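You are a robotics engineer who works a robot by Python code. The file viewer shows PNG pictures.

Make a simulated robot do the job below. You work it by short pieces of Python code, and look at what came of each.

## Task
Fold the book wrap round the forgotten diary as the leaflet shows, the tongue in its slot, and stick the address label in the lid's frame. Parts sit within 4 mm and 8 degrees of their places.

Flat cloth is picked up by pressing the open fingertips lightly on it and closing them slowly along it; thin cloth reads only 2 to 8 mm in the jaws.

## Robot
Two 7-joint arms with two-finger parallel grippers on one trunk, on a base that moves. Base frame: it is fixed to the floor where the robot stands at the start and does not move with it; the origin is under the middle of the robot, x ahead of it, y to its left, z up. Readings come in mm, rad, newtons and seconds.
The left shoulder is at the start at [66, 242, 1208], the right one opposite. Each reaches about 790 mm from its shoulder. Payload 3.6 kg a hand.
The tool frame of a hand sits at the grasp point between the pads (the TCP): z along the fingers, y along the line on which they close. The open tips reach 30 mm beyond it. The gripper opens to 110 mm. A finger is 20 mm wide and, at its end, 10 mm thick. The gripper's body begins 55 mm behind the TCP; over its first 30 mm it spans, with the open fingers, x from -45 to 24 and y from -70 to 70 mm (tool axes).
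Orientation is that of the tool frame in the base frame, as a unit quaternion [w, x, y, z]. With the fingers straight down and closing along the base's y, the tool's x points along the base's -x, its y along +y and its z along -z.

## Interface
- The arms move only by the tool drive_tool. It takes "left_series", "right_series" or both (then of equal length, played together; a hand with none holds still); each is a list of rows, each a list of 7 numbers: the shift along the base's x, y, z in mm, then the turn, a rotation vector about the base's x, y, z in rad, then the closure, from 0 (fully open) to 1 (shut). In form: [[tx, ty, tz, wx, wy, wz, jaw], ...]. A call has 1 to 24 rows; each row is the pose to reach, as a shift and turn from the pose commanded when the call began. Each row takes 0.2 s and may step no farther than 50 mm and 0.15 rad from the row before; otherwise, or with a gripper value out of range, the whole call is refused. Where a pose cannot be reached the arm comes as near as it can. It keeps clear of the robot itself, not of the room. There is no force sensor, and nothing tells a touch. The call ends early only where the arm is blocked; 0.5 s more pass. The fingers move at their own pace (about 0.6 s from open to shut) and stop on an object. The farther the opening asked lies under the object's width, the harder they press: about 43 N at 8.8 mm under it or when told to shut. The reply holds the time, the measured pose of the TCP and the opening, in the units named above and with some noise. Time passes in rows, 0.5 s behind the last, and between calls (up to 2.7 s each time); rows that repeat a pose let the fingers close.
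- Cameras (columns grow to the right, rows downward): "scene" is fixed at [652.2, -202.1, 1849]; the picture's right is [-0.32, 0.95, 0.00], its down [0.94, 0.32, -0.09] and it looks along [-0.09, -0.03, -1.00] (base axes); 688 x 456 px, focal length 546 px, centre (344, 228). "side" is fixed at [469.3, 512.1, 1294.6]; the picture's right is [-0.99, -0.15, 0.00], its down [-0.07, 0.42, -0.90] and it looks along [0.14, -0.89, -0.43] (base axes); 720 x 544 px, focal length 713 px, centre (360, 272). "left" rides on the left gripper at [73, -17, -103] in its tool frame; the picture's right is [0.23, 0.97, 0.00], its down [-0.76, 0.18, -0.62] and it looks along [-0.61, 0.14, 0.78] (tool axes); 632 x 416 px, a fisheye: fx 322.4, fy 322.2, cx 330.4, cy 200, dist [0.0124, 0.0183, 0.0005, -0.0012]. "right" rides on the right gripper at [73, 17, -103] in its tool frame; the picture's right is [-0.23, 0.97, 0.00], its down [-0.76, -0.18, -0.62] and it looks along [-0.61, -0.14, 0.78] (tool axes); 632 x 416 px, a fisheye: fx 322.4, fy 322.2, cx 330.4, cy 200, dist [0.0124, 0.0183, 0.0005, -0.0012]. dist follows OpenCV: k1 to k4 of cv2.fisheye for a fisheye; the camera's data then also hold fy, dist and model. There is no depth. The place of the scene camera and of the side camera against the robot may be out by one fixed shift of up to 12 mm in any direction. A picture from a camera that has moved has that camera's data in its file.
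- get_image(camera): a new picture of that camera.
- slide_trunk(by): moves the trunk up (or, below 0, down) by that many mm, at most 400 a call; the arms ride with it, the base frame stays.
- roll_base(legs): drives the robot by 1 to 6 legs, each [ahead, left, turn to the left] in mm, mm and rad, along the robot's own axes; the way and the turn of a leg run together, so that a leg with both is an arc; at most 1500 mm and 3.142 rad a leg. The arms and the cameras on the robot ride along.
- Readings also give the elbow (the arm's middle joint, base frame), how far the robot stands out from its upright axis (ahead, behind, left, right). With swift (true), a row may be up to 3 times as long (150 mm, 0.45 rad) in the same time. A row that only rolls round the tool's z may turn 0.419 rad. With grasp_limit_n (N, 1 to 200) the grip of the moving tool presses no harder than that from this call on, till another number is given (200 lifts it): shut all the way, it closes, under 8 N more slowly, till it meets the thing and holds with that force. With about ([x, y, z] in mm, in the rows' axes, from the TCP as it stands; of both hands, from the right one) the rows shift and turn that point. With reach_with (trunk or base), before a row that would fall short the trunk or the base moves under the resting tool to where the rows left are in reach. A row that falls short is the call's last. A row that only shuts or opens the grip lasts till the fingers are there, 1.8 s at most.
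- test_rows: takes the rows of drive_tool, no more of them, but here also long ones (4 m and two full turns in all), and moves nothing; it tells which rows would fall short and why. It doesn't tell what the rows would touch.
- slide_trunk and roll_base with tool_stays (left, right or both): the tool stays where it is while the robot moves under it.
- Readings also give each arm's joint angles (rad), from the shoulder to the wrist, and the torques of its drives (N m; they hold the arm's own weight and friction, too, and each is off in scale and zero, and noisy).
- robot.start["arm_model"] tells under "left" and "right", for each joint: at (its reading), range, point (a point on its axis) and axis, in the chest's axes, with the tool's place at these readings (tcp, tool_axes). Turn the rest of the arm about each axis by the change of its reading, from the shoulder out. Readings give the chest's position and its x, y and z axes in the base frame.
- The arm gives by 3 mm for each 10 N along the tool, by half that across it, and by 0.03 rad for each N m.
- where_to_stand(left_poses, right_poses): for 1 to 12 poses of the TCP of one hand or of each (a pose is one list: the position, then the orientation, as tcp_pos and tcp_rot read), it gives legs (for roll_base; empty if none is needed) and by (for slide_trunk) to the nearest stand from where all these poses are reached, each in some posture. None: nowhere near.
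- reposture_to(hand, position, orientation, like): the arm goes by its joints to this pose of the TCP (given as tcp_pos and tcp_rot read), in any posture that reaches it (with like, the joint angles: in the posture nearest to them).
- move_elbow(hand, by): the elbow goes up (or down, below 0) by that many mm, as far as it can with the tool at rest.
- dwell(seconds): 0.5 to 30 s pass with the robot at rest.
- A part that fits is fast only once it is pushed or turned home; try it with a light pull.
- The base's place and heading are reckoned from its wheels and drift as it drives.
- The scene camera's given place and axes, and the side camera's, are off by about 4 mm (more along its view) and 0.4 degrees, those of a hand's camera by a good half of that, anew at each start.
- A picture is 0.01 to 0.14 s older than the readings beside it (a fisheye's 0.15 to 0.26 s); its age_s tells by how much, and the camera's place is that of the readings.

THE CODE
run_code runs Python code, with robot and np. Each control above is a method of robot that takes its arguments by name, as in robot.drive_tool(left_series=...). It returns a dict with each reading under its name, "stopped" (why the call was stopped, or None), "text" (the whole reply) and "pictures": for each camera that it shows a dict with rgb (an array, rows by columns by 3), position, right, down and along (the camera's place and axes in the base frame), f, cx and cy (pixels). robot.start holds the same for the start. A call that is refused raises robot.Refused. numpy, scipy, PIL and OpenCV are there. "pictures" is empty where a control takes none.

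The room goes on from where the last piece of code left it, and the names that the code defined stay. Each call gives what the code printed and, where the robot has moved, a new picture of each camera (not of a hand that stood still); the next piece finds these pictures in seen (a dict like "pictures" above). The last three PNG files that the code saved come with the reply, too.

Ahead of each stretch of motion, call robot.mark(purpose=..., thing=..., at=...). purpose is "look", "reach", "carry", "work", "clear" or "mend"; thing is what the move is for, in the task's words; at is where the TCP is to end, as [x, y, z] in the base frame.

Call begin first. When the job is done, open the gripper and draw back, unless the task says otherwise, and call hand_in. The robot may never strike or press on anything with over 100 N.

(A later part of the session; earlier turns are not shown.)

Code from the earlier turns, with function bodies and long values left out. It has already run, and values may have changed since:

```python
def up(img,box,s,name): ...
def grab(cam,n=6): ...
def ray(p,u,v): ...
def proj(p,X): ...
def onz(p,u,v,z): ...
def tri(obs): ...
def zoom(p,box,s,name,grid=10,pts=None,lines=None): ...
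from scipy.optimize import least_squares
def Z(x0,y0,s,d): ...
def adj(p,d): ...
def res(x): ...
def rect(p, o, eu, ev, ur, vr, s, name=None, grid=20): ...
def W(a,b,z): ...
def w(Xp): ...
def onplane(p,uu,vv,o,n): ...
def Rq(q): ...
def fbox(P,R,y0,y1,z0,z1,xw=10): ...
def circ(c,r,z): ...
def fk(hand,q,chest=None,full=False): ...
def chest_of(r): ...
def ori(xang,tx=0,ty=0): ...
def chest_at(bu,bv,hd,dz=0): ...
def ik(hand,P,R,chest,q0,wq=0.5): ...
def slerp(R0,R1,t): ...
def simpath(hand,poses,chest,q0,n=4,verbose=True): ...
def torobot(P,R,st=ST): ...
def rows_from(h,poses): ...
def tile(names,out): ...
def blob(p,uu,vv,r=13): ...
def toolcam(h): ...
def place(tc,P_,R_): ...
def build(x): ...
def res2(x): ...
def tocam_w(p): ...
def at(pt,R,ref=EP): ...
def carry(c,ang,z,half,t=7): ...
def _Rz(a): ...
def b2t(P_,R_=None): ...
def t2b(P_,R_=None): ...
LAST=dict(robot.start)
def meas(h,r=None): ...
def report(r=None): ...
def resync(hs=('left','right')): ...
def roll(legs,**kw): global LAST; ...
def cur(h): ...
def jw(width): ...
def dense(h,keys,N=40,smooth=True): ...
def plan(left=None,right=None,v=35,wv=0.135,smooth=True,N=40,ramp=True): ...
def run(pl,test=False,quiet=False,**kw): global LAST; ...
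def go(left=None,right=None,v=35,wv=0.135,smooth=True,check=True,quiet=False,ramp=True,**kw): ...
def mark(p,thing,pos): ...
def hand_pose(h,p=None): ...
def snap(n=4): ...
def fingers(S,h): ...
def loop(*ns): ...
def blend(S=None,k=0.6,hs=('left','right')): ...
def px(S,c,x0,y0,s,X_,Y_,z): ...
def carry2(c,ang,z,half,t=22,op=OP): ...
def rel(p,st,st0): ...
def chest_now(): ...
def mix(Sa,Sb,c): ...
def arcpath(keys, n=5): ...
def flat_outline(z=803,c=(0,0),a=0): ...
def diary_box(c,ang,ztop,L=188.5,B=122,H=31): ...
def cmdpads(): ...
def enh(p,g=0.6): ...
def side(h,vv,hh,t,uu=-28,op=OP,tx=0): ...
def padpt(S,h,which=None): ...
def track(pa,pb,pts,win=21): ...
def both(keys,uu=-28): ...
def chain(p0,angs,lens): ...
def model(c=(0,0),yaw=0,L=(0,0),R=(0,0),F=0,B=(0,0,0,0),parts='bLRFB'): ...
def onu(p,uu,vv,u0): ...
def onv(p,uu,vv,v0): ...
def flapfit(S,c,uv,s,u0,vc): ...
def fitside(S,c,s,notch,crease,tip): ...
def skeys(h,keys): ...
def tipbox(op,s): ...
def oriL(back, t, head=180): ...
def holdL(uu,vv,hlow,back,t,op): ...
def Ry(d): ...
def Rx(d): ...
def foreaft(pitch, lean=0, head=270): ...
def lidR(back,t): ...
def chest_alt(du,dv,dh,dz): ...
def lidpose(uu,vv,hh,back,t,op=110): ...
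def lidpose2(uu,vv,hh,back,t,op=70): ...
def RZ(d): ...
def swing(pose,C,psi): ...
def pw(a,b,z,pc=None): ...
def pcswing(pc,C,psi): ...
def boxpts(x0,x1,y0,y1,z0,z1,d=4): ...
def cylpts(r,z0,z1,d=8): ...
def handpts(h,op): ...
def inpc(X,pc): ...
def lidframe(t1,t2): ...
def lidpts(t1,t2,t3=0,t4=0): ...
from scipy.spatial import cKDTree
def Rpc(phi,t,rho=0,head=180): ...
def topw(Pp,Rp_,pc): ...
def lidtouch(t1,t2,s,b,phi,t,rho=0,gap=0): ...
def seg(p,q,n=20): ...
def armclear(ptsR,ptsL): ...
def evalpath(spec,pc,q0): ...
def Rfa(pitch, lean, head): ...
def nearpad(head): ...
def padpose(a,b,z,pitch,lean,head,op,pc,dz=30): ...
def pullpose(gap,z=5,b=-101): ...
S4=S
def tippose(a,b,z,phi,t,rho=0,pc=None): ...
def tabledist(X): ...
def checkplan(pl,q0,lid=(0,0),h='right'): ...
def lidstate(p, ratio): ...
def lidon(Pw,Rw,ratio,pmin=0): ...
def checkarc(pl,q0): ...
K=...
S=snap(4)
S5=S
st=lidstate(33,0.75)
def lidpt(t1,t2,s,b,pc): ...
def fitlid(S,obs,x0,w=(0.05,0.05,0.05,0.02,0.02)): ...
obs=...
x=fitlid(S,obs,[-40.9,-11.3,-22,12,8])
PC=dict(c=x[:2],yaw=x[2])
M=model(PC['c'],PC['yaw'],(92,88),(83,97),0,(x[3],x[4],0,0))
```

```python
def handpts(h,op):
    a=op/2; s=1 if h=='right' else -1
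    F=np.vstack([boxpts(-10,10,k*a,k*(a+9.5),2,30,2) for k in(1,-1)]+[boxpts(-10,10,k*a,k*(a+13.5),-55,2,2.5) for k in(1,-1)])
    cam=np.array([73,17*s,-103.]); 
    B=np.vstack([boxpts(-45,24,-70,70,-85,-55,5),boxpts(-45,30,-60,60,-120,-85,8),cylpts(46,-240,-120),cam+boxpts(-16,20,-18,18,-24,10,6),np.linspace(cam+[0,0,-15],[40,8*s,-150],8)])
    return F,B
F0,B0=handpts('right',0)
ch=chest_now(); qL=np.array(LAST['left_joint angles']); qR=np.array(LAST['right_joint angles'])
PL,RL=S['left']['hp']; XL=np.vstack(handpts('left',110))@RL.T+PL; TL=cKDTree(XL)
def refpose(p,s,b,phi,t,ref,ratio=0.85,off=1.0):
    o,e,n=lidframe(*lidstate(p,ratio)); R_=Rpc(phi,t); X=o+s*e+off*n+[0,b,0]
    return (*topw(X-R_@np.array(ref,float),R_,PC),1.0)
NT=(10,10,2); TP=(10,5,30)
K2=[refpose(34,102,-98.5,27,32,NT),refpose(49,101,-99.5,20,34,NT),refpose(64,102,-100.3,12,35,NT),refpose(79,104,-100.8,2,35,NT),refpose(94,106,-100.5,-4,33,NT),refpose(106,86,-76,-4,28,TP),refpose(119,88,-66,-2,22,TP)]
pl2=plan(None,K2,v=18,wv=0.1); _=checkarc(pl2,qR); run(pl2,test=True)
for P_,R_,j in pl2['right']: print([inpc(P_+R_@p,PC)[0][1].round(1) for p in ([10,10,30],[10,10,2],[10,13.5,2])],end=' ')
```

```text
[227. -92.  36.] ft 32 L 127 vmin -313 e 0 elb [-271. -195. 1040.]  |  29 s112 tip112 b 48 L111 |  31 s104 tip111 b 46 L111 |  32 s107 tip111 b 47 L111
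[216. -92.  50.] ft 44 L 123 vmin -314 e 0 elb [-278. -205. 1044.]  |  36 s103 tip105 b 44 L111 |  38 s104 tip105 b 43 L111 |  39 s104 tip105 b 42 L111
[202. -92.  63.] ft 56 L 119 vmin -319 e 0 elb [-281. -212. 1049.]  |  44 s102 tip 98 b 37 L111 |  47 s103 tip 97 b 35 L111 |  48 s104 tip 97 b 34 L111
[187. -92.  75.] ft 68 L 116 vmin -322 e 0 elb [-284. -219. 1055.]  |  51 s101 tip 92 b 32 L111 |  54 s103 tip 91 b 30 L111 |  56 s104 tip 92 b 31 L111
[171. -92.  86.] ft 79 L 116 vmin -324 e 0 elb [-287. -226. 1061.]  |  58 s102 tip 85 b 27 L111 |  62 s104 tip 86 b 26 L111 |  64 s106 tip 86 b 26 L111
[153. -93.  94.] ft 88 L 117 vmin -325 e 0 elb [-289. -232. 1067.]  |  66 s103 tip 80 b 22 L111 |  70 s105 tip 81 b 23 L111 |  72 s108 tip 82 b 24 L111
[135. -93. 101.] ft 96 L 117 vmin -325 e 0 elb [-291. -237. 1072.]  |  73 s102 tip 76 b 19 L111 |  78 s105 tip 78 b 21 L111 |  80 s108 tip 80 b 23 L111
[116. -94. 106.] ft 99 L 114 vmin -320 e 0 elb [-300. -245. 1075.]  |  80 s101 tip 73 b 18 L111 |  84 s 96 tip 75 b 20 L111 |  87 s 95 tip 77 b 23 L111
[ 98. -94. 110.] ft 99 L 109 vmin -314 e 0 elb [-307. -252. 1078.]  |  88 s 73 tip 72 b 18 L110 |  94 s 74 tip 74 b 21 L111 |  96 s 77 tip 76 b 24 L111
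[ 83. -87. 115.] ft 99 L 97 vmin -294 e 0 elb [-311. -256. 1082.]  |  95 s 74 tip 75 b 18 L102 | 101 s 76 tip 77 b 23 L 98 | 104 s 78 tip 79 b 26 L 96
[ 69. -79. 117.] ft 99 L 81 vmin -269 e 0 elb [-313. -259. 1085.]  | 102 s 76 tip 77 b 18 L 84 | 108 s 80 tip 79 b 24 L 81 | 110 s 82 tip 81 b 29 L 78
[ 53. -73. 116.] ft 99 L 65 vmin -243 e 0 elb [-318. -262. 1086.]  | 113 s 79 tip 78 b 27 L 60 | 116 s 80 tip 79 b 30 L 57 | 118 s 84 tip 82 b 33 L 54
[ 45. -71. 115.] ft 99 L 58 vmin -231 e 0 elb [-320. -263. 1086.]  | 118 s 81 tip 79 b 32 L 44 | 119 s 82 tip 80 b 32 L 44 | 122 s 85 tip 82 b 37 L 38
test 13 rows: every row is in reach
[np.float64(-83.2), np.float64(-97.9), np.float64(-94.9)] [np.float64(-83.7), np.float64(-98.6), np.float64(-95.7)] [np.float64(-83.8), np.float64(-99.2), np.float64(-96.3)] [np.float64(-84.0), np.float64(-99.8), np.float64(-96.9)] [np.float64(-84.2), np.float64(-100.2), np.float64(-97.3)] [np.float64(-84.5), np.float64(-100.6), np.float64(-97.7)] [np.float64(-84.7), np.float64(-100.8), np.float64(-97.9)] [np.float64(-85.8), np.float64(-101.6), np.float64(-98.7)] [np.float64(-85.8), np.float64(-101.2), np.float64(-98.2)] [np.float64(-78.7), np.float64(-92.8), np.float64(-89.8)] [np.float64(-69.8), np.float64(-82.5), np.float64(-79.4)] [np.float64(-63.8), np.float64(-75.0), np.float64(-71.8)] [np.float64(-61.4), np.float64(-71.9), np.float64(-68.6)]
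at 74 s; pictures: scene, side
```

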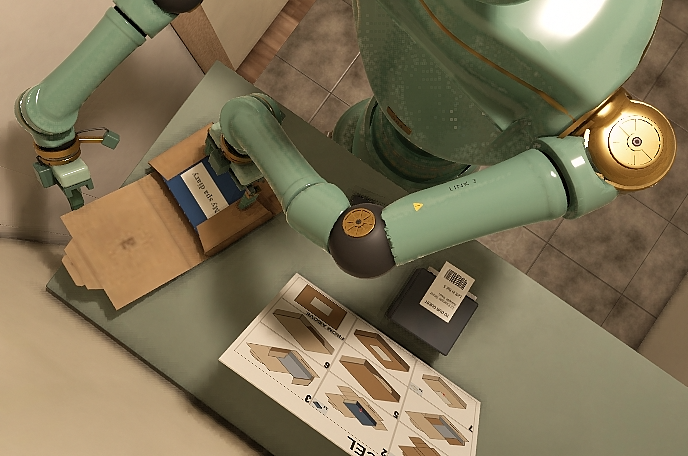

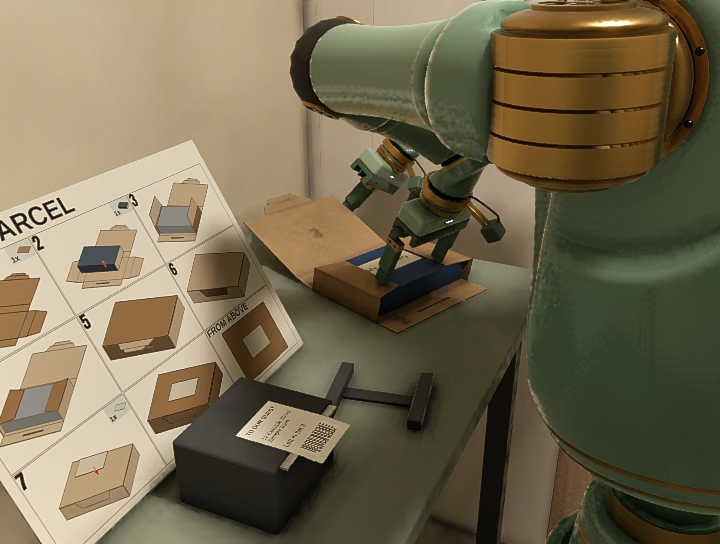

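```python
mark('work','lid of the book wrap',K2[4][0])
go(right=K2[:5],v=18,wv=0.1)
S=snap(4); S6=S
st=lidstate(94,0.85); M=model(PC['c'],PC['yaw'],(92,88),(83,97),0,(*st,0,0))
zoom(enh(S['side'],0.8),(230,90,520,350),3.6,'c.png',lines=M)
```

```text
test 10 rows: every row is in reach
NOTE ["right joints allow a turn about the tool's z of: [2.094, -4.538]"]
t 76.3 stopped None base [226.6, -127.8, -0.499] chest [265.4, -145.4, 1211.2] out [602.0, 303.0, 309.0, 522.0]
left tcp [-86.39   7.44 868.3 ] meas-cmd [-2.44  0.04  8.83] rot(mrad) [ -4.84 -16.98  23.18] w 110.0 elbow [-107.  285. 1179.]
    q [1.649, -0.316, -2.094, 1.388, -2.374, 1.293, -1.737] tau [5.03, -1.23, 0.92, 1.46, 0.92, -0.37, -0.63]
right tcp [   7.69 -146.64  939.3 ] meas-cmd [-1.87  0.66  0.74] rot(mrad) [ 0.07 -1.51 -0.7 ] w 0.1 elbow [-309. -254. 1076.]
    q [1.019, 0.78, -0.773, 1.314, 2.136, -1.777, 1.07] tau [20.11, 4.26, 8.19, 1.99, 0.85, 0.2, 0.04]
at 76 s; pictures: scene, right, side, c.png
```

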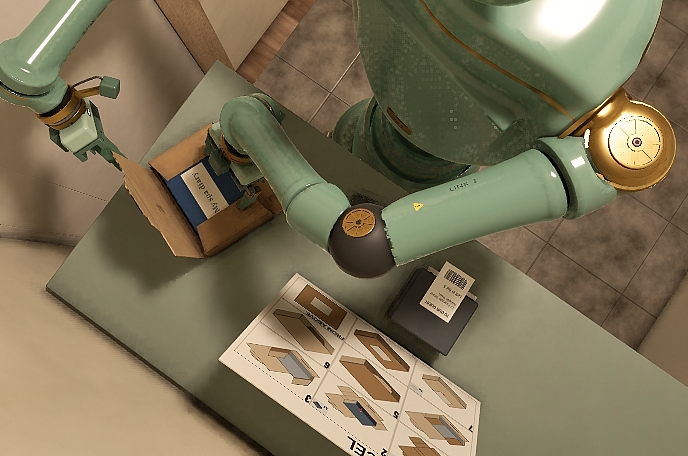

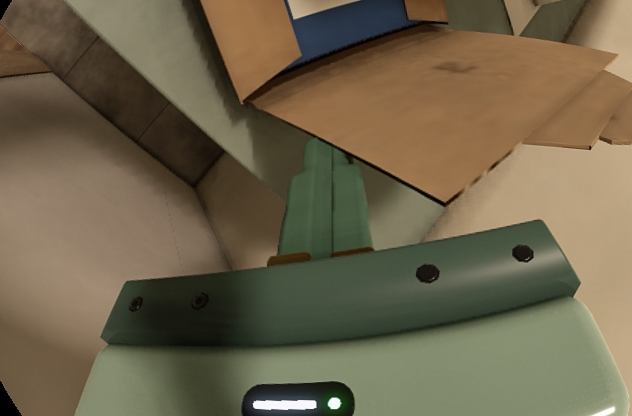

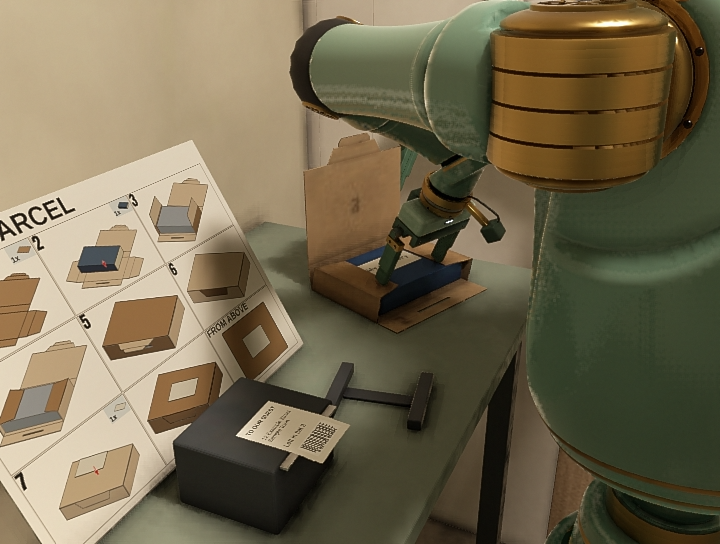

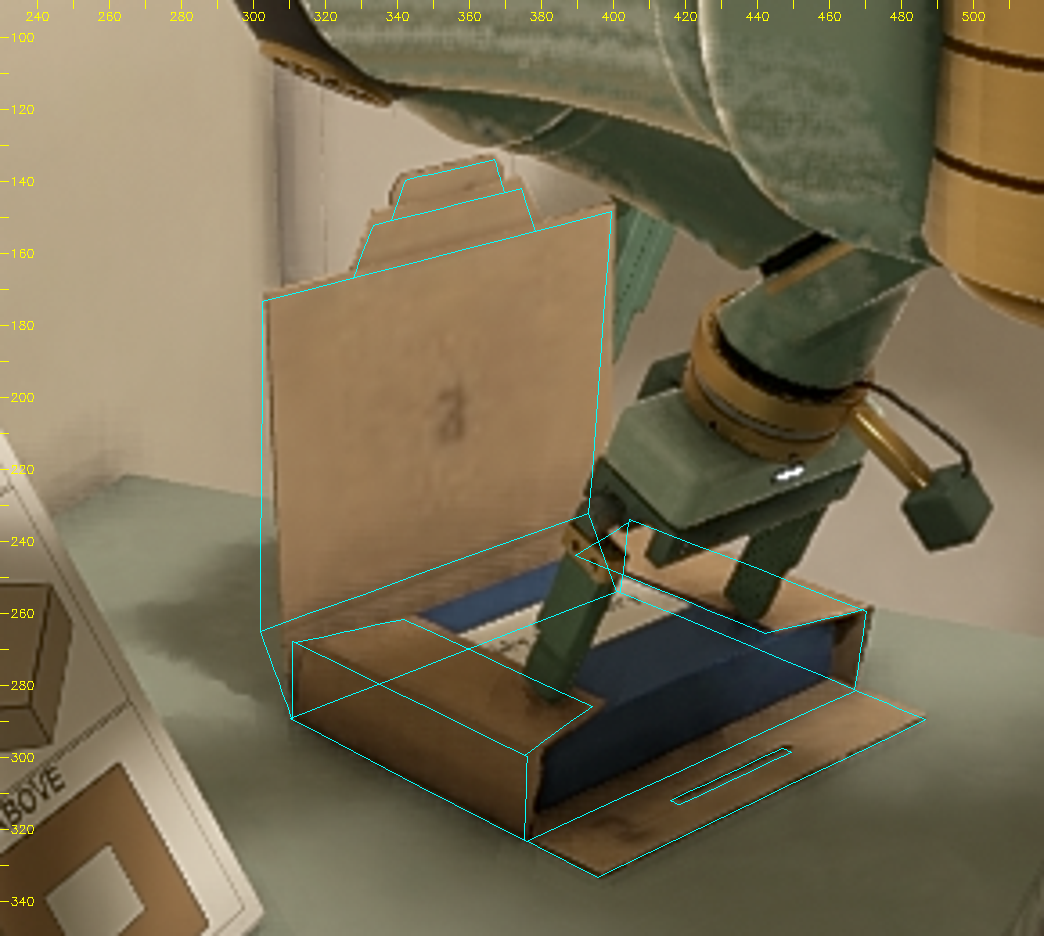

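```python
ch=chest_now(); qL=np.array(LAST['left_joint angles']); qR=np.array(LAST['right_joint angles'])
def lidstate(p,ratio=0.3):
    t2=min(p*ratio/(1+ratio),13) ; t1=min(p-t2,90.5); return t1,p-t1
def pushpose(p,s,b,phi,t,press=0):
    o,e,n=lidframe(*lidstate(p)); R_=Rpc(phi,t); P_=o+s*e+[0,b,0]-R_@[0,0,30]
    d=((P_+F0@R_.T-o)@n).min(); return (*topw(P_+n*(1-d-press),R_,PC),1.0)
def ltip(a,b,z,pitch,head,op,lean=0):
    R_=Ry(-pitch)@Rx(-lean)@ori(head); return (*topw(np.array([a,b,z])-R_@[0,0,30],R_,PC),jw(op))
P_,R_=cur('left'); print('left tip cmd',inpc(P_+R_@[0,0,30],PC),'cam',inpc(PL+RL@[0,0,30],PC), RZ(-PC['yaw'])@R_)
def check2(pl,qL,qR,ps=None,lidp=None):
    for i in range(len(pl['left'])):
        (Pl,Rl_,jl),(Pr,Rr_,jr)=pl['left'][i],pl['right'][i]
        qL,eL=ik('left',Pl,Rl_,ch,qL); qR,eR=ik('right',Pr,Rr_,ch,qR); aL=fk('left',qL,ch,True)[2]; aR=fk('right',qR,ch,True)[2]
        Xl=Pl+np.vstack(handpts('left',110*(1-jl)))@Rl_.T; Xr=Pr+np.vstack(handpts('right',110*(1-jr)))@Rr_.T
        p=lidp if lidp else lidon(Pr,Rr_,0.3)[0]; p=p or 180; lp=lidpts(*lidstate(p))
        print('L',inpc(Pl+Rl_@[0,0,30],PC)[0].round(0),'R',inpc(Pr+Rr_@[0,0,30],PC)[0].round(0),'lid %.0f'%p,'lid-L %.0f'%cKDTree(inpc(Xl,PC)).query(lp)[0].min(),'L-R %.0f'%cKDTree(Xl).query(Xr)[0].min(),'arms %.0f'%armclear(aR,aL),'err %.0f %.0f'%(eL,eR),'elbR',aR[3].round(0),'qL',qL.round(2))
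    return qL,qR
Lc=(*cur('left'),0.0)
KR=[pushpose(102,76,-80,-4,29),pushpose(116,82,-66,-3,24),pushpose(129,82,-62,-3,23),pushpose(136,82,-62,-3,23),pushpose(152,78,-61,-3,22),pushpose(171,73,-60,-2,20),pushpose(180.5,70,-60,-2,18,2),pushpose(180.5,70,-60,-2,18,6)]
KL=[Lc,Lc,Lc,ltip(-54,-3,50,26,180,110),ltip(-102,8,72,28,186,100),ltip(-138,36,66,18,218,68),ltip(-124,66,36,8,256,36),ltip(-106,74,9,3,270,25)]
plB=plan(KL,KR,v=24,wv=0.13); _=check2(plB,qL,qR); run(plB,test=True)
```

```text
left tip cmd [[-35.95  -1.86  29.07]] cam [[-38.11  -2.2   38.76]] [[-0.91  0.02  0.41]
 [ 0.02  1.   -0.01]
 [-0.41  0.   -0.91]]
L [-36.  -2.  29.] R [ 85. -89. 113.] lid 94 lid-L 101 L-R 102 arms 285 err 0 0 elbR [-312. -254. 1078.] qL [ 1.62 -0.31 -2.1   1.36 -2.36  1.26 -1.77]
L [-36.  -2.  29.] R [ 66. -77. 117.] lid 104 lid-L 78 L-R 86 arms 272 err 0 0 elbR [-316. -258. 1080.] qL [ 1.62 -0.31 -2.1   1.36 -2.36  1.26 -1.77]
L [-36.  -2.  29.] R [ 47. -66. 118.] lid 116 lid-L 51 L-R 68 arms 250 err 0 0 elbR [-317. -260. 1083.] qL [ 1.62 -0.31 -2.1   1.36 -2.36  1.26 -1.77]
L [-37.  -2.  31.] R [ 28. -62. 109.] lid 131 lid-L 6 L-R 51 arms 234 err 0 0 elbR [-327. -263. 1079.] qL [ 1.63 -0.31 -2.1   1.37 -2.37  1.27 -1.76]
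L [-53.  -3.  49.] R [ 22. -62. 104.] lid 136 lid-L 3 L-R 38 arms 237 err 0 0 elbR [-331. -265. 1077.] qL [ 1.68 -0.31 -2.09  1.48 -2.41  1.33 -1.68]
L [-72.  -1.  61.] R [ 16. -62.  97.] lid 142 lid-L 2 L-R 35 arms 245 err 0 0 elbR [-335. -265. 1074.] qL [ 1.72 -0.3  -2.08  1.58 -2.45  1.38 -1.57]
L [-93.   4.  70.] R [ 11. -61.  89.] lid 148 lid-L 29 L-R 38 arms 246 err 0 0 elbR [-338. -265. 1070.] qL [ 1.75 -0.29 -2.07  1.69 -2.5   1.44 -1.47]
L [-107.   11.   72.] R [  7. -61.  81.] lid 154 lid-L 19 L-R 39 arms 242 err 0 0 elbR [-340. -264. 1067.] qL [ 1.74 -0.27 -2.05  1.75 -2.52  1.48 -1.37]
L [-116.   17.   71.] R [  5. -61.  74.] lid 158 lid-L 7 L-R 42 arms 243 err 0 0 elbR [-342. -263. 1064.] qL [ 1.72 -0.24 -2.03  1.77 -2.52  1.52 -1.28]
L [-125.   23.   69.] R [  4. -60.  68.] lid 163 lid-L 1 L-R 51 arms 246 err 0 0 elbR [-343. -262. 1062.] qL [ 1.69 -0.2  -2.    1.8  -2.52  1.54 -1.2 ]
L [-133.   30.   68.] R [  2. -60.  62.] lid 167 lid-L 1 L-R 60 arms 251 err 0 0 elbR [-343. -260. 1059.] qL [ 1.67 -0.17 -1.98  1.83 -2.52  1.57 -1.11]
L [-138.   36.   66.] R [  2. -60.  57.] lid 170 lid-L 5 L-R 66 arms 257 err 0 0 elbR [-344. -259. 1057.] qL [ 1.64 -0.13 -1.95  1.84 -2.52  1.58 -1.03]
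L [-139.   41.   63.] R [  2. -60.  53.] lid 173 lid-L 9 L-R 67 arms 263 err 0 0 elbR [-343. -258. 1056.] qL [ 1.61 -0.1  -1.93  1.84 -2.51  1.6  -0.96]
L [-138.   48.   58.] R [  2. -60.  50.] lid 176 lid-L 10 L-R 66 arms 269 err 0 0 elbR [-342. -257. 1054.] qL [ 1.58 -0.07 -1.91  1.82 -2.51  1.62 -0.89]
L [-134.   55.   52.] R [  3. -60.  46.] lid 178 lid-L 10 L-R 69 arms 265 err 0 0 elbR [-341. -256. 1053.] qL [ 1.54 -0.04 -1.89  1.8  -2.51  1.62 -0.83]
L [-130.   61.   45.] R [  3. -60.  44.] lid 180 lid-L 12 L-R 76 arms 261 err 0 0 elbR [-341. -255. 1052.] qL [ 1.5  -0.01 -1.87  1.77 -2.5   1.63 -0.77]
L [-126.   65.   39.] R [  3. -60.  42.] lid 180 lid-L 7 L-R 62 arms 257 err 0 0 elbR [-340. -254. 1052.] qL [ 1.47  0.01 -1.84  1.74 -2.49  1.63 -0.71]
L [-119.   68.   29.] R [  3. -60.  40.] lid 180 lid-L 10 L-R 47 arms 250 err 0 0 elbR [-340. -253. 1051.] qL [ 1.43  0.02 -1.82  1.69 -2.48  1.63 -0.66]
L [-110.   72.   15.] R [  3. -60.  38.] lid 180 lid-L 10 L-R 42 arms 242 err 0 0 elbR [-340. -253. 1050.] qL [ 1.39  0.03 -1.79  1.6  -2.46  1.62 -0.63]
L [-106.   74.    9.] R [  3. -60.  37.] lid 180 lid-L 6 L-R 46 arms 240 err 0 0 elbR [-340. -253. 1050.] qL [ 1.36  0.03 -1.78  1.56 -2.45  1.62 -0.61]
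test 20 rows: every row is in reach
at 76 s; pictures: scene, side
```

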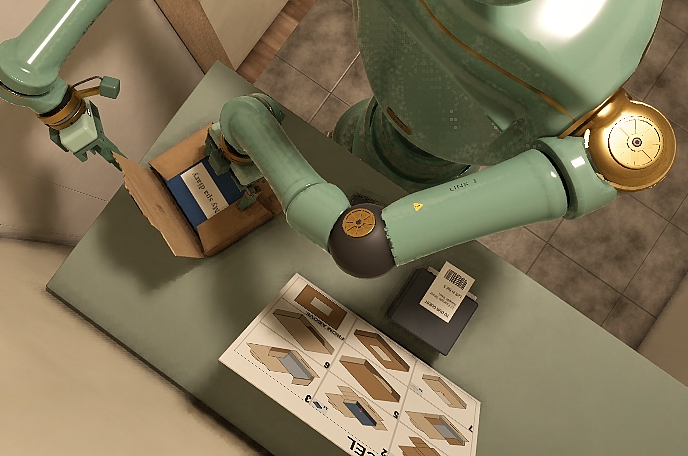

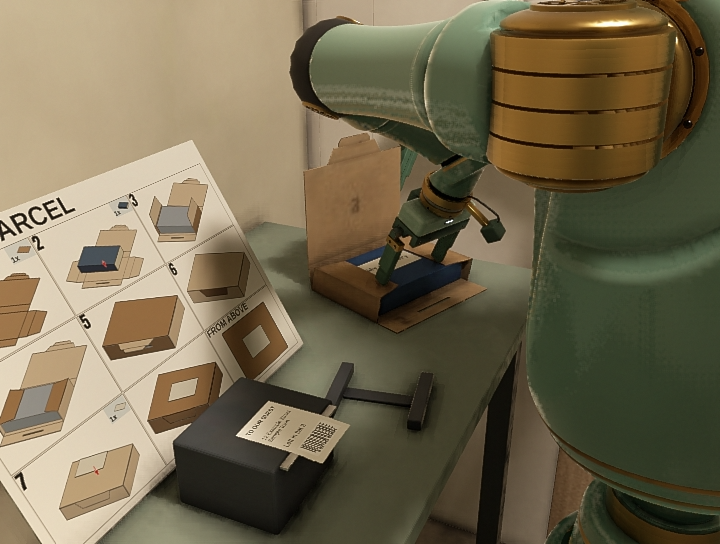

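```python
KR=[pushpose(102,76,-80,-4,29),pushpose(115,82,-66,-3,24),pushpose(127,82,-62,-3,23)]
mark('work','lid of the book wrap',KR[-1][0])
go(right=KR,v=20,wv=0.12)
S=snap(4); S7=S
M=model(PC['c'],PC['yaw'],(92,88),(83,97),0,(*lidstate(127),0,0))
zoom(enh(S['side'],0.8),(280,110,520,350),4,'c.png',lines=M)
zoom(enh(S['right'],0.8),(0,0,632,300),1.7,'a.png',grid=20,lines=M)
```

```text
test 5 rows: every row is in reach
NOTE ["right joints allow a turn about the tool's z of: [1.745, -4.887]"]
t 77.6 stopped None base [226.6, -127.9, -0.499] chest [265.4, -145.6, 1211.1] out [547.0, 303.0, 309.0, 538.0]
left tcp [-86.26   7.38 868.3 ] meas-cmd [-2.31 -0.03  8.83] rot(mrad) [ -4.76 -15.46  22.41] w 110.0 elbow [-107.  285. 1179.]
    q [1.651, -0.314, -2.094, 1.388, -2.374, 1.292, -1.737] tau [5.17, -0.88, 1.67, 1.78, 0.85, -0.53, -0.48]
right tcp [-34.32 -90.9  941.8 ] meas-cmd [ 0.44 -0.65 -0.41] rot(mrad) [-1.32 -2.84  0.51] w 0.1 elbow [-322. -268. 1084.]
    q [1.012, 0.846, -0.895, 1.693, 1.998, -1.765, 1.403] tau [17.62, 3.37, 9.24, 1.96, 1.01, 0.51, 0.01]
at 78 s; pictures: scene, right, side, c.png, a.png
```

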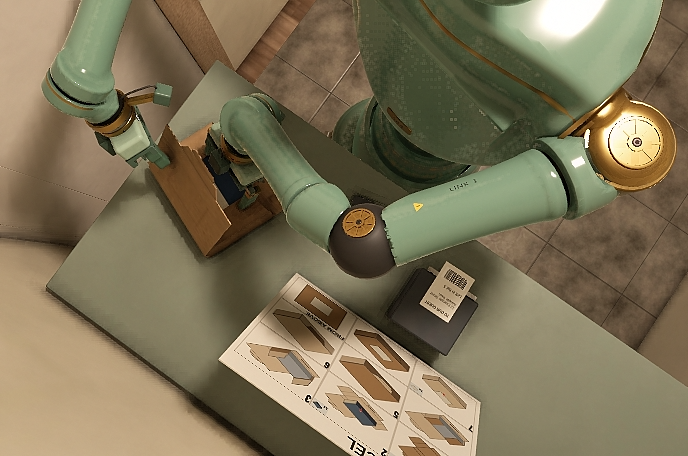

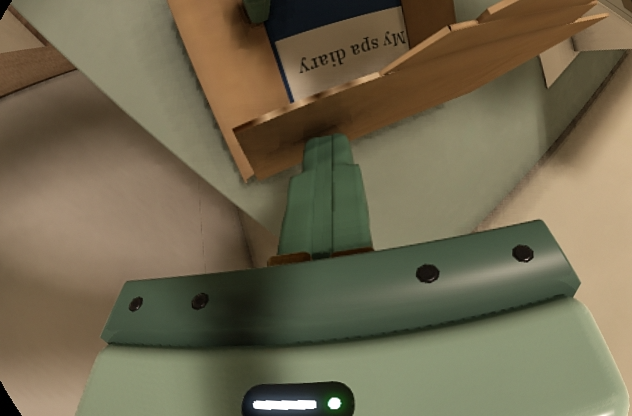

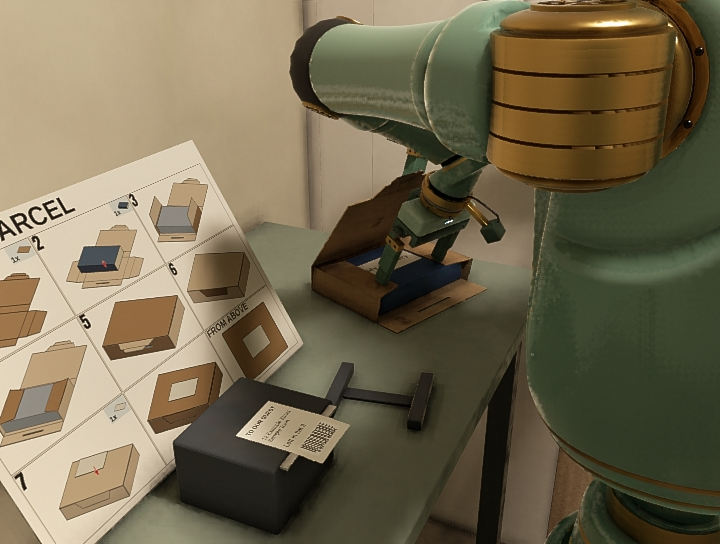

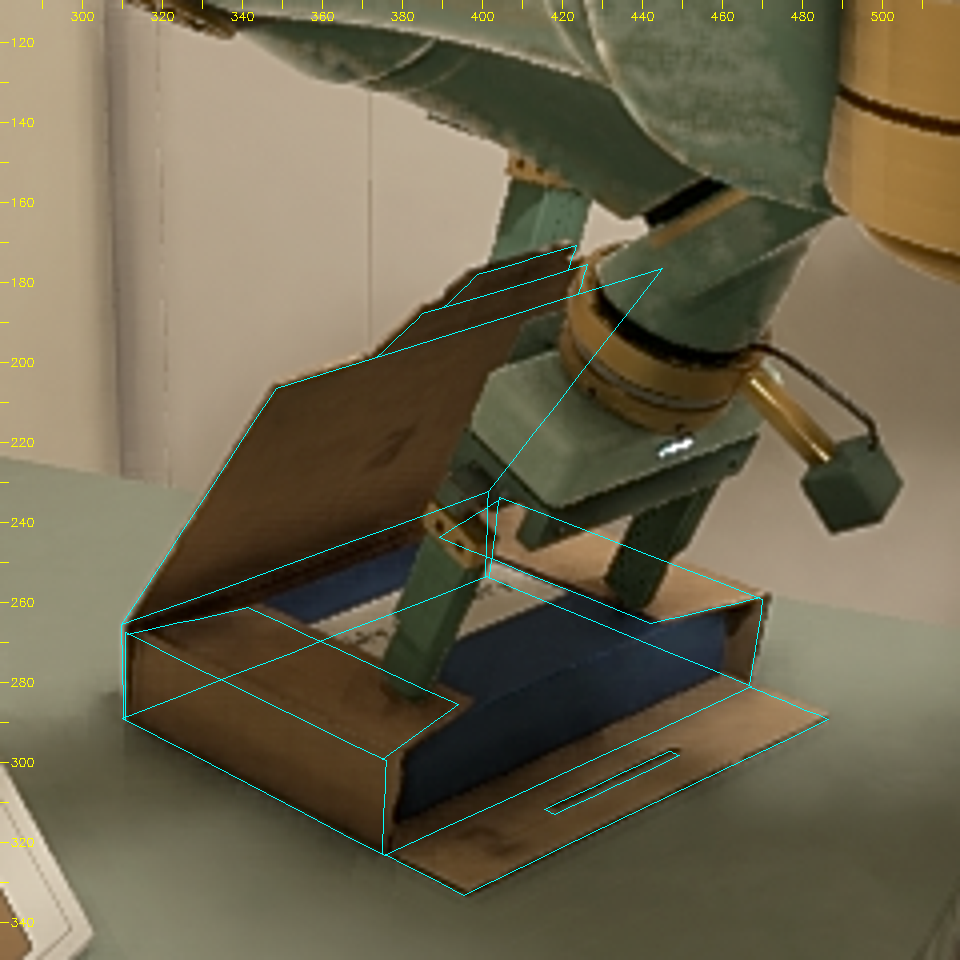

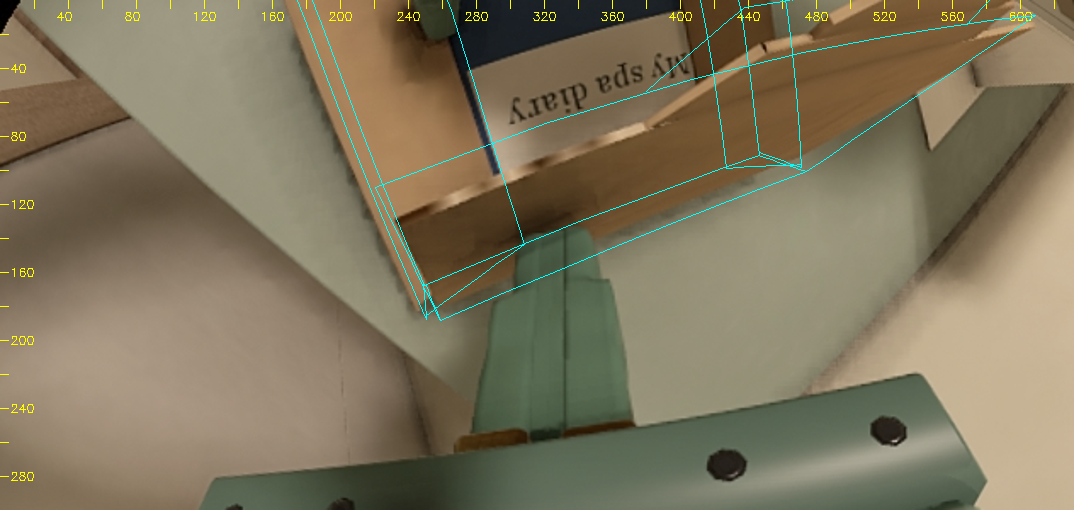

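```python
ch=chest_now(); qL=np.array(LAST['left_joint angles']); qR=np.array(LAST['right_joint angles'])
KR=[pushpose(130,82,-62,-3,23),pushpose(135,82,-62,-3,23),pushpose(148,79,-61,-3,22),pushpose(168,73,-60,-2,20),pushpose(180.5,70,-60,-2,18,2),pushpose(180.5,70,-60,-2,18,6)]
KL=[ltip(-42,-2,39,26,180,110),ltip(-64,-2,48,28,180,110),ltip(-114,6,60,30,182,100),ltip(-156,32,56,21,208,68),ltip(-142,64,38,9,252,36),ltip(-108,74,10,3,270,25)]
plB=plan(KL,KR,v=24,wv=0.135); _=check2(plB,qL,qR); run(plB,test=True)
```

```text
L [-42.  -2.  39.] R [ 29. -62. 109.] lid 130 lid-L 14 L-R 51 arms 239 err 0 0 elbR [-326. -264. 1080.] qL [ 1.65 -0.31 -2.1   1.42 -2.41  1.3  -1.7 ]
L [-63.  -2.  48.] R [ 23. -62. 105.] lid 134 lid-L 18 L-R 49 arms 250 err 0 0 elbR [-330. -265. 1078.] qL [ 1.69 -0.32 -2.11  1.53 -2.47  1.35 -1.6 ]
L [-85.  -0.  54.] R [ 18. -62.  99.] lid 140 lid-L 20 L-R 56 arms 253 err 0 0 elbR [-333. -265. 1076.] qL [ 1.72 -0.32 -2.11  1.63 -2.52  1.4  -1.51]
L [-107.    4.   59.] R [ 13. -61.  92.] lid 146 lid-L 31 L-R 65 arms 241 err 0 0 elbR [-336. -265. 1073.] qL [ 1.74 -0.32 -2.11  1.73 -2.56  1.46 -1.43]
L [-123.   10.   60.] R [  9. -61.  85.] lid 151 lid-L 41 L-R 64 arms 237 err 0 0 elbR [-338. -265. 1070.] qL [ 1.73 -0.3  -2.1   1.78 -2.58  1.5  -1.34]
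L [-137.   17.   59.] R [  6. -60.  76.] lid 157 lid-L 37 L-R 63 arms 237 err 0 0 elbR [-340. -264. 1067.] qL [ 1.71 -0.27 -2.07  1.82 -2.58  1.54 -1.24]
L [-149.   25.   57.] R [  4. -60.  68.] lid 163 lid-L 29 L-R 67 arms 239 err 0 0 elbR [-342. -262. 1063.] qL [ 1.68 -0.23 -2.04  1.86 -2.59  1.57 -1.15]
L [-156.   32.   56.] R [  3. -60.  60.] lid 168 lid-L 23 L-R 74 arms 245 err 0 0 elbR [-342. -261. 1060.] qL [ 1.65 -0.18 -2.02  1.89 -2.59  1.58 -1.06]
L [-157.   38.   54.] R [  3. -60.  56.] lid 170 lid-L 18 L-R 80 arms 249 err 0 0 elbR [-342. -260. 1058.] qL [ 1.62 -0.15 -1.99  1.89 -2.58  1.61 -0.99]
L [-157.   44.   52.] R [  3. -60.  53.] lid 174 lid-L 13 L-R 83 arms 257 err 0 0 elbR [-341. -258. 1057.] qL [ 1.59 -0.12 -1.97  1.88 -2.57  1.63 -0.93]
L [-154.   50.   49.] R [  3. -60.  49.] lid 176 lid-L 14 L-R 80 arms 267 err 0 0 elbR [-341. -257. 1055.] qL [ 1.56 -0.08 -1.94  1.87 -2.56  1.64 -0.86]
L [-151.   56.   45.] R [  3. -60.  46.] lid 178 lid-L 17 L-R 78 arms 278 err 0 0 elbR [-340. -256. 1054.] qL [ 1.52 -0.04 -1.91  1.85 -2.55  1.65 -0.8 ]
L [-146.   61.   42.] R [  3. -60.  43.] lid 180 lid-L 19 L-R 80 arms 273 err 0 0 elbR [-340. -255. 1053.] qL [ 1.49 -0.01 -1.88  1.83 -2.54  1.65 -0.74]
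L [-142.   64.   38.] R [  3. -60.  41.] lid 180 lid-L 22 L-R 78 arms 268 err 0 0 elbR [-339. -255. 1053.] qL [ 1.46  0.02 -1.85  1.8  -2.53  1.65 -0.68]
L [-130.   69.   28.] R [  3. -60.  39.] lid 180 lid-L 17 L-R 56 arms 257 err 0 0 elbR [-339. -254. 1052.] qL [ 1.42  0.03 -1.82  1.73 -2.51  1.65 -0.65]
L [-116.   73.   17.] R [  3. -60.  37.] lid 180 lid-L 16 L-R 44 arms 246 err 0 0 elbR [-339. -254. 1051.] qL [ 1.38  0.04 -1.79  1.63 -2.48  1.64 -0.62]
L [-108.   74.   10.] R [  3. -60.  37.] lid 180 lid-L 8 L-R 46 arms 241 err 0 0 elbR [-339. -254. 1051.] qL [ 1.36  0.03 -1.77  1.58 -2.46  1.63 -0.62]
test 17 rows: every row is in reach
at 78 s; pictures: scene, side
```

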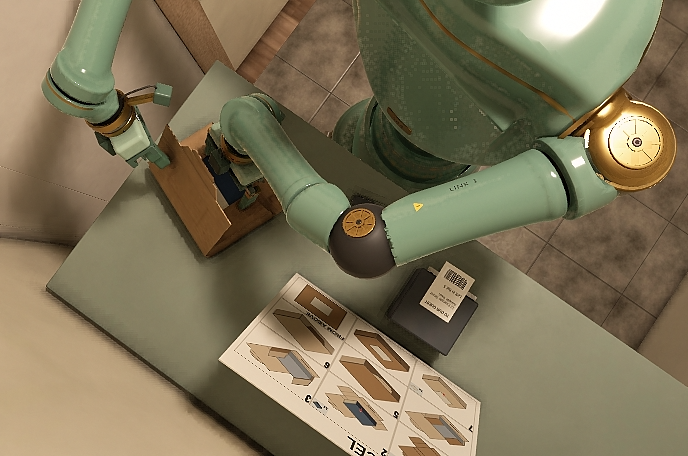

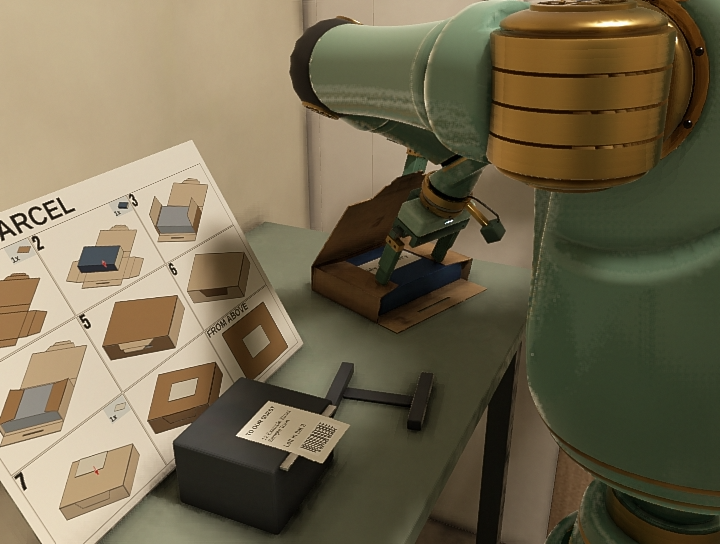

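```python
mark('work','lid of the book wrap',KR[-1][0])
go(left=KL[:3],right=KR[:3],v=24,wv=0.135)
S=snap(4); S8=S
M=model(PC['c'],PC['yaw'],(90,90),(90,90),0,(*lidstate(148),0,0))
zoom(enh(S['side'],0.7),(280,170,520,350),4.5,'c.png',lines=M)
zoom(enh(S['left'],0.7),(0,0,632,300),1.7,'a.png',grid=20)
```

```text
test 5 rows: every row is in reach
NOTE ["left joints allow a turn about the tool's z of: [1.745, -4.538]", "right joints allow a turn about the tool's z of: [1.571, -4.887]"]
t 79.3 stopped None base [226.6, -127.8, -0.499] chest [266.7, -145.2, 1212.7] out [528.0, 303.0, 309.0, 543.0]
left tcp [-158.22   45.56  890.5 ] meas-cmd [-2.2   0.73  1.52] rot(mrad) [-6.   -4.75 -3.42] w 99.4 elbow [-102.  283. 1210.]
    q [1.747, -0.328, -2.117, 1.775, -2.599, 1.492, -1.382] tau [10.64, -0.17, 6.79, 0.37, -0.28, -0.04, -0.04]
right tcp [-54.32 -79.42 919.7 ] meas-cmd [ 0.01  1.31 -0.04] rot(mrad) [4.86 0.11 6.13] w 0.1 elbow [-337. -265. 1074.]
    q [0.944, 0.869, -0.906, 1.765, 1.934, -1.712, 1.412] tau [15.86, 2.92, 8.43, 2.25, 0.99, 0.4, 0.1]
at 79 s; pictures: scene, right, left, side, c.png, a.png
```

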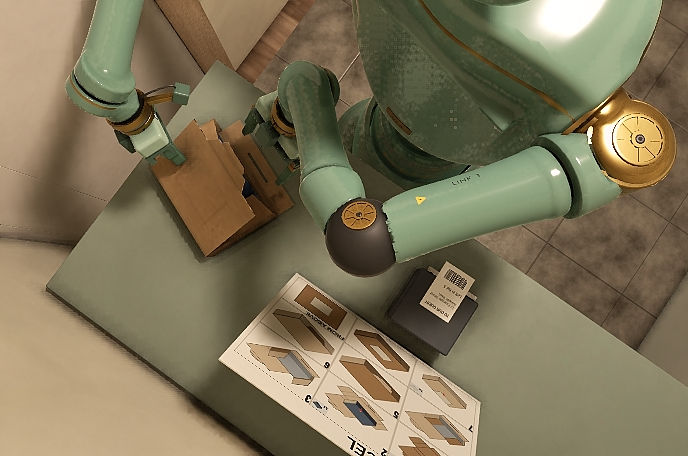

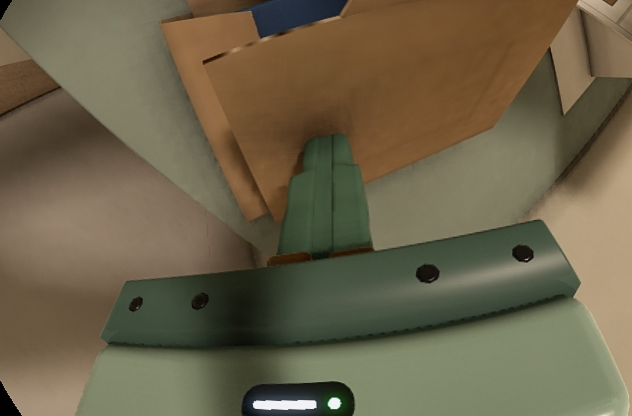

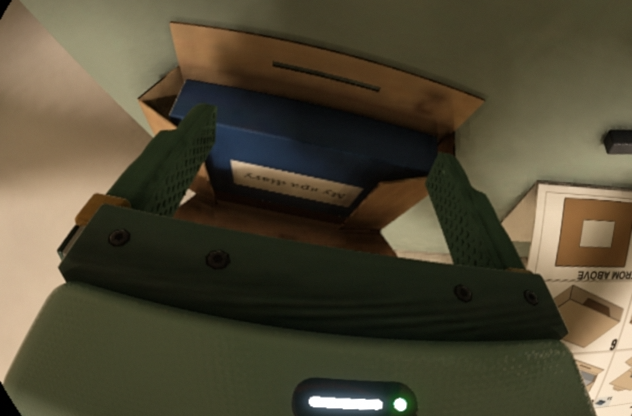

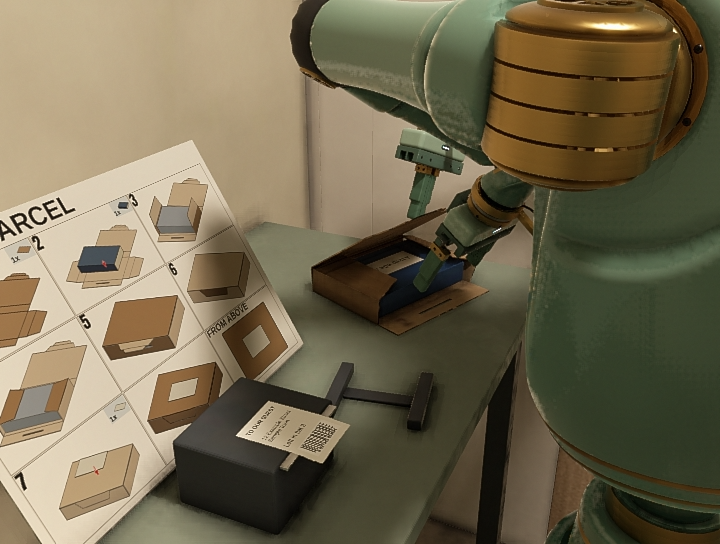

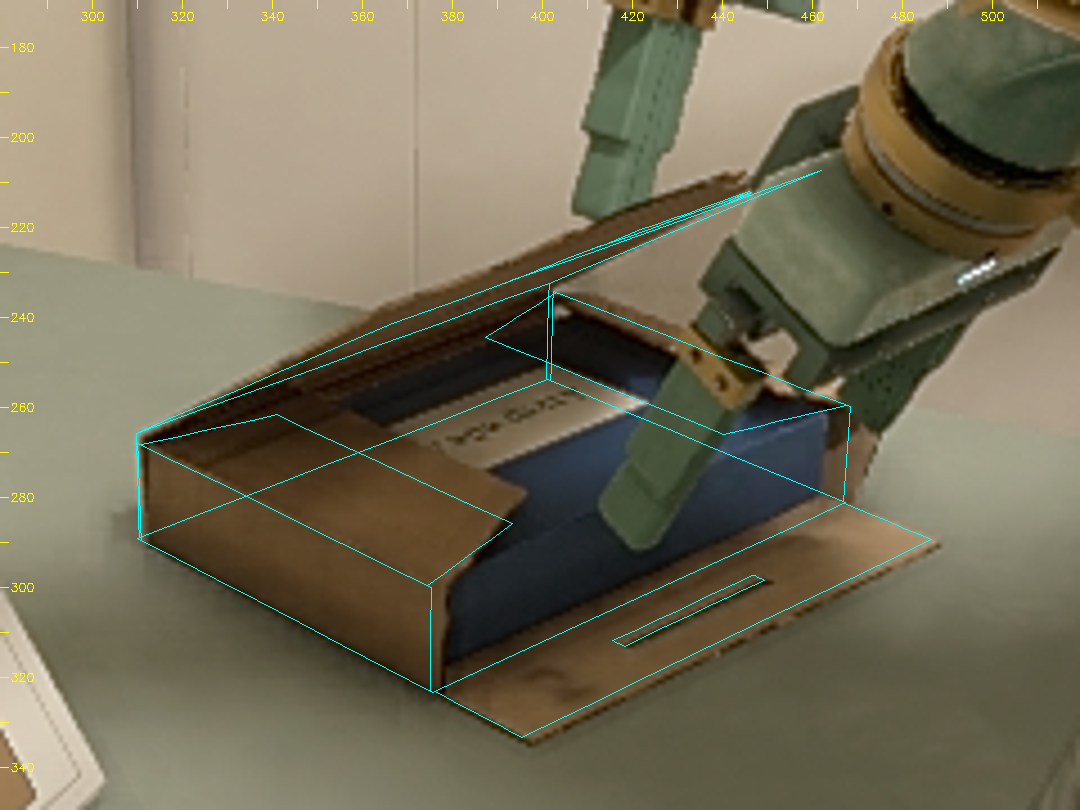

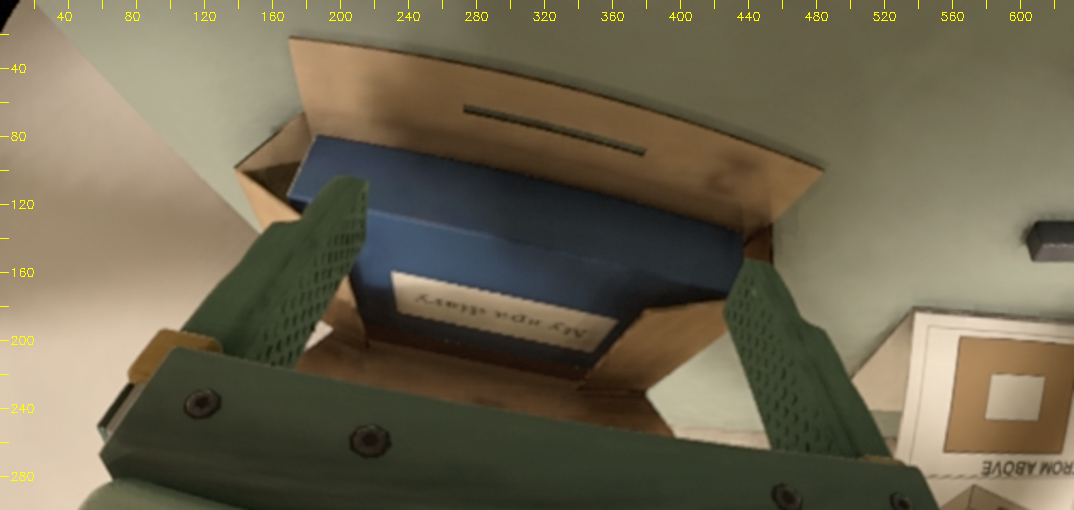

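```python
zoom(enh(S['left'],0.6),(130,10,250,130),8,'a.png')
zoom(enh(S['left'],0.6),(390,70,510,190),8,'b.png')
```

```text
at 79 s; pictures: a.png, b.png
```

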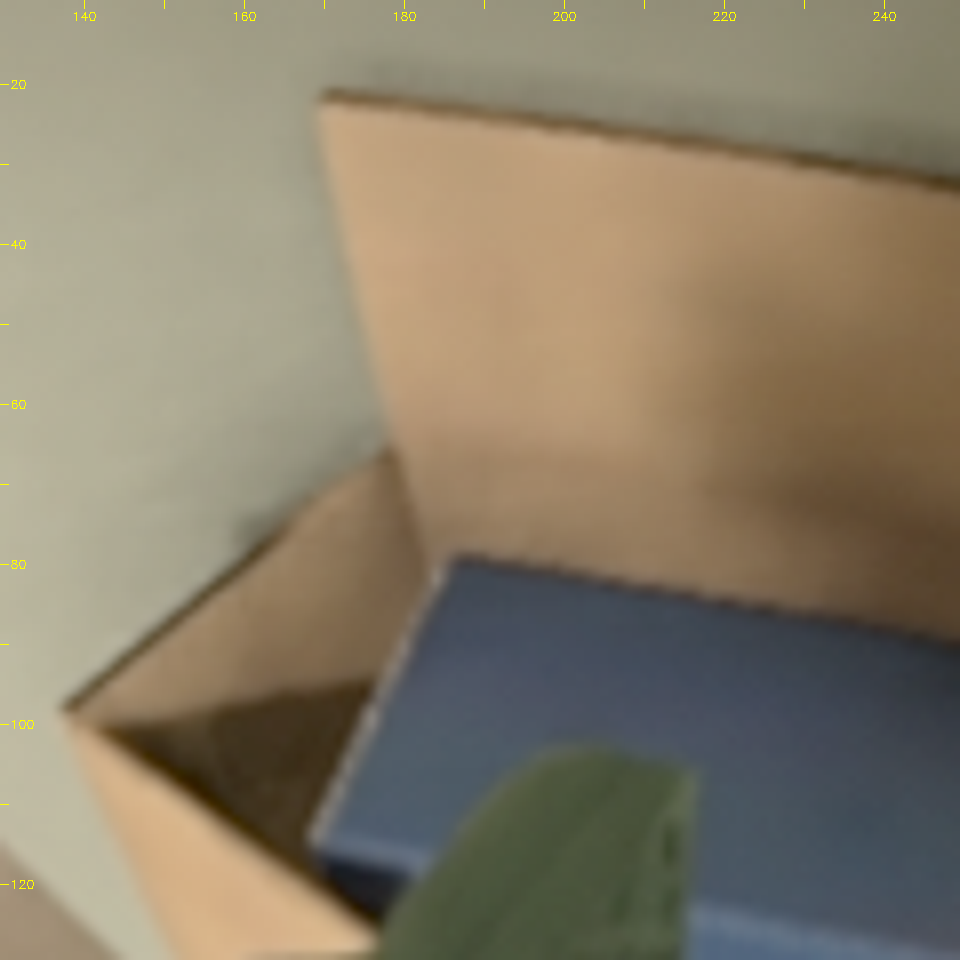

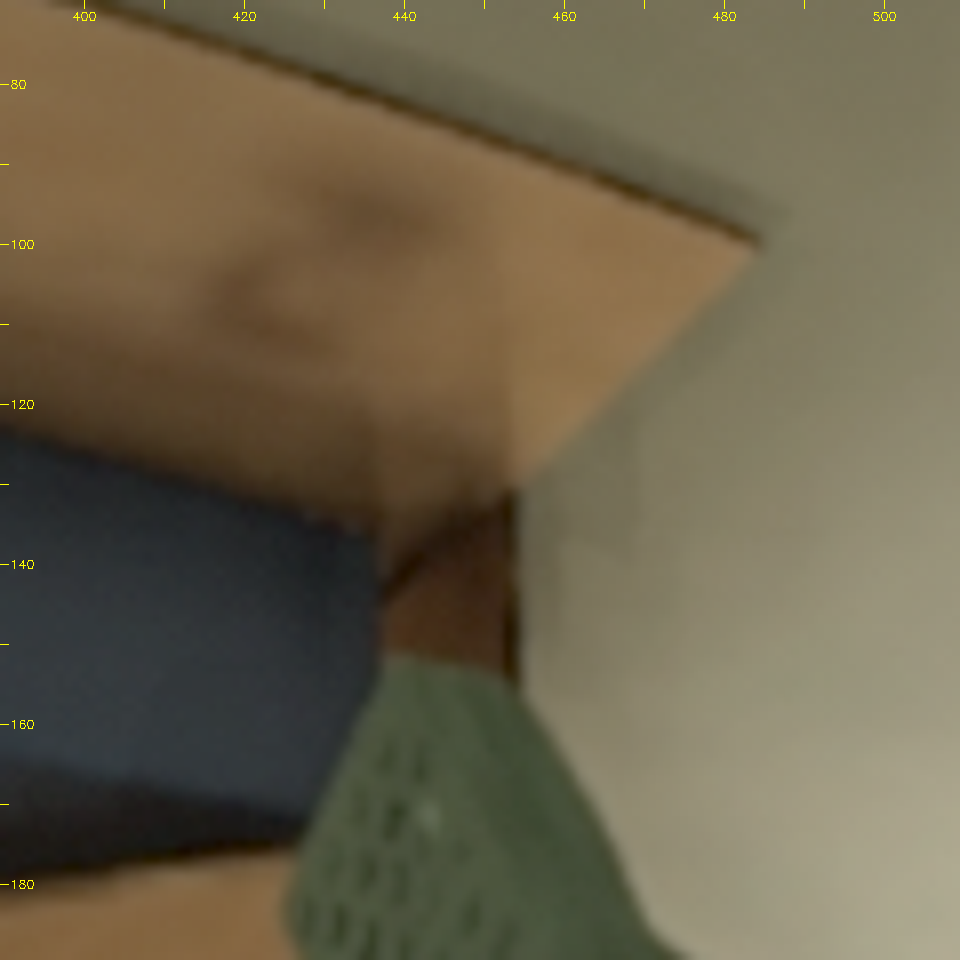

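```python
fr=px(S,'left',130,10,8,318,98,804); fl=px(S,'left',390,70,8,763,248,804)
d=fl-fr; yaw=np.degrees(np.arctan2(-d[0],d[1])); mid=(fl+fr)/2
pcn=dict(c=(mid+RZ(yaw)@[111.3,0,0])[:2],yaw=yaw); print(np.linalg.norm(d),pcn,PC)
print('diary FR',inpc(px(S,'left',130,10,8,449,556,804),pcn),'FL',inpc(px(S,'left',390,70,8,378,535,804),pcn),'top FR',inpc(px(S,'left',130,10,8,312,845,835),pcn))
print('wall R bottom',inpc(px(S,'left',130,10,8,392,452,804),pcn),'top',inpc(px(S,'left',130,10,8,62,712,838),pcn),'wall L bottom',inpc(px(S,'left',390,70,8,515,487,804),pcn))
sl=[px(S,'left',0,0,1.7,*p,804) for p in ((464,104),(463,112),(647,150),(643,157))]; print(inpc(np.array(sl),pcn))
obs=[('side','p',(-111.3,99.3,0),(280+531/4.5-.4,170+744/4.5-.4)),('side','p',(-111.3,-99.3,0),(280+941/4.5-.4,170+544/4.5-.4))]
print([inpc(onz(S['side'],*o[3],803),pcn) for o in obs])
```

```text
194.7017022795753 {'c': array([-44.7 ,  -5.31]), 'yaw': np.float64(-21.5362353250746)} {'c': array([-38.69,  -9.13]), 'yaw': np.float64(-22.034956025304094)}
diary FR [[-59.85 -94.65   1.  ]] FL [[-60.76  89.49   1.  ]] top FR [[-59.05 -95.27  32.  ]]
wall R bottom [[-72.66 -97.84   1.  ]] top [[ -77.21 -111.78   35.  ]] wall L bottom [[-73.4   96.73   1.  ]]
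[[-92.71 -33.65   1.  ]
 [-88.52 -33.71   1.  ]
 [-92.12  33.47   1.  ]
 [-87.9   33.42   1.  ]]
[array([[-108.48,   99.77,    0.  ]]), array([[-109.73,  -99.16,    0.  ]])]
at 79 s; pictures: none, as the robot has not moved
```

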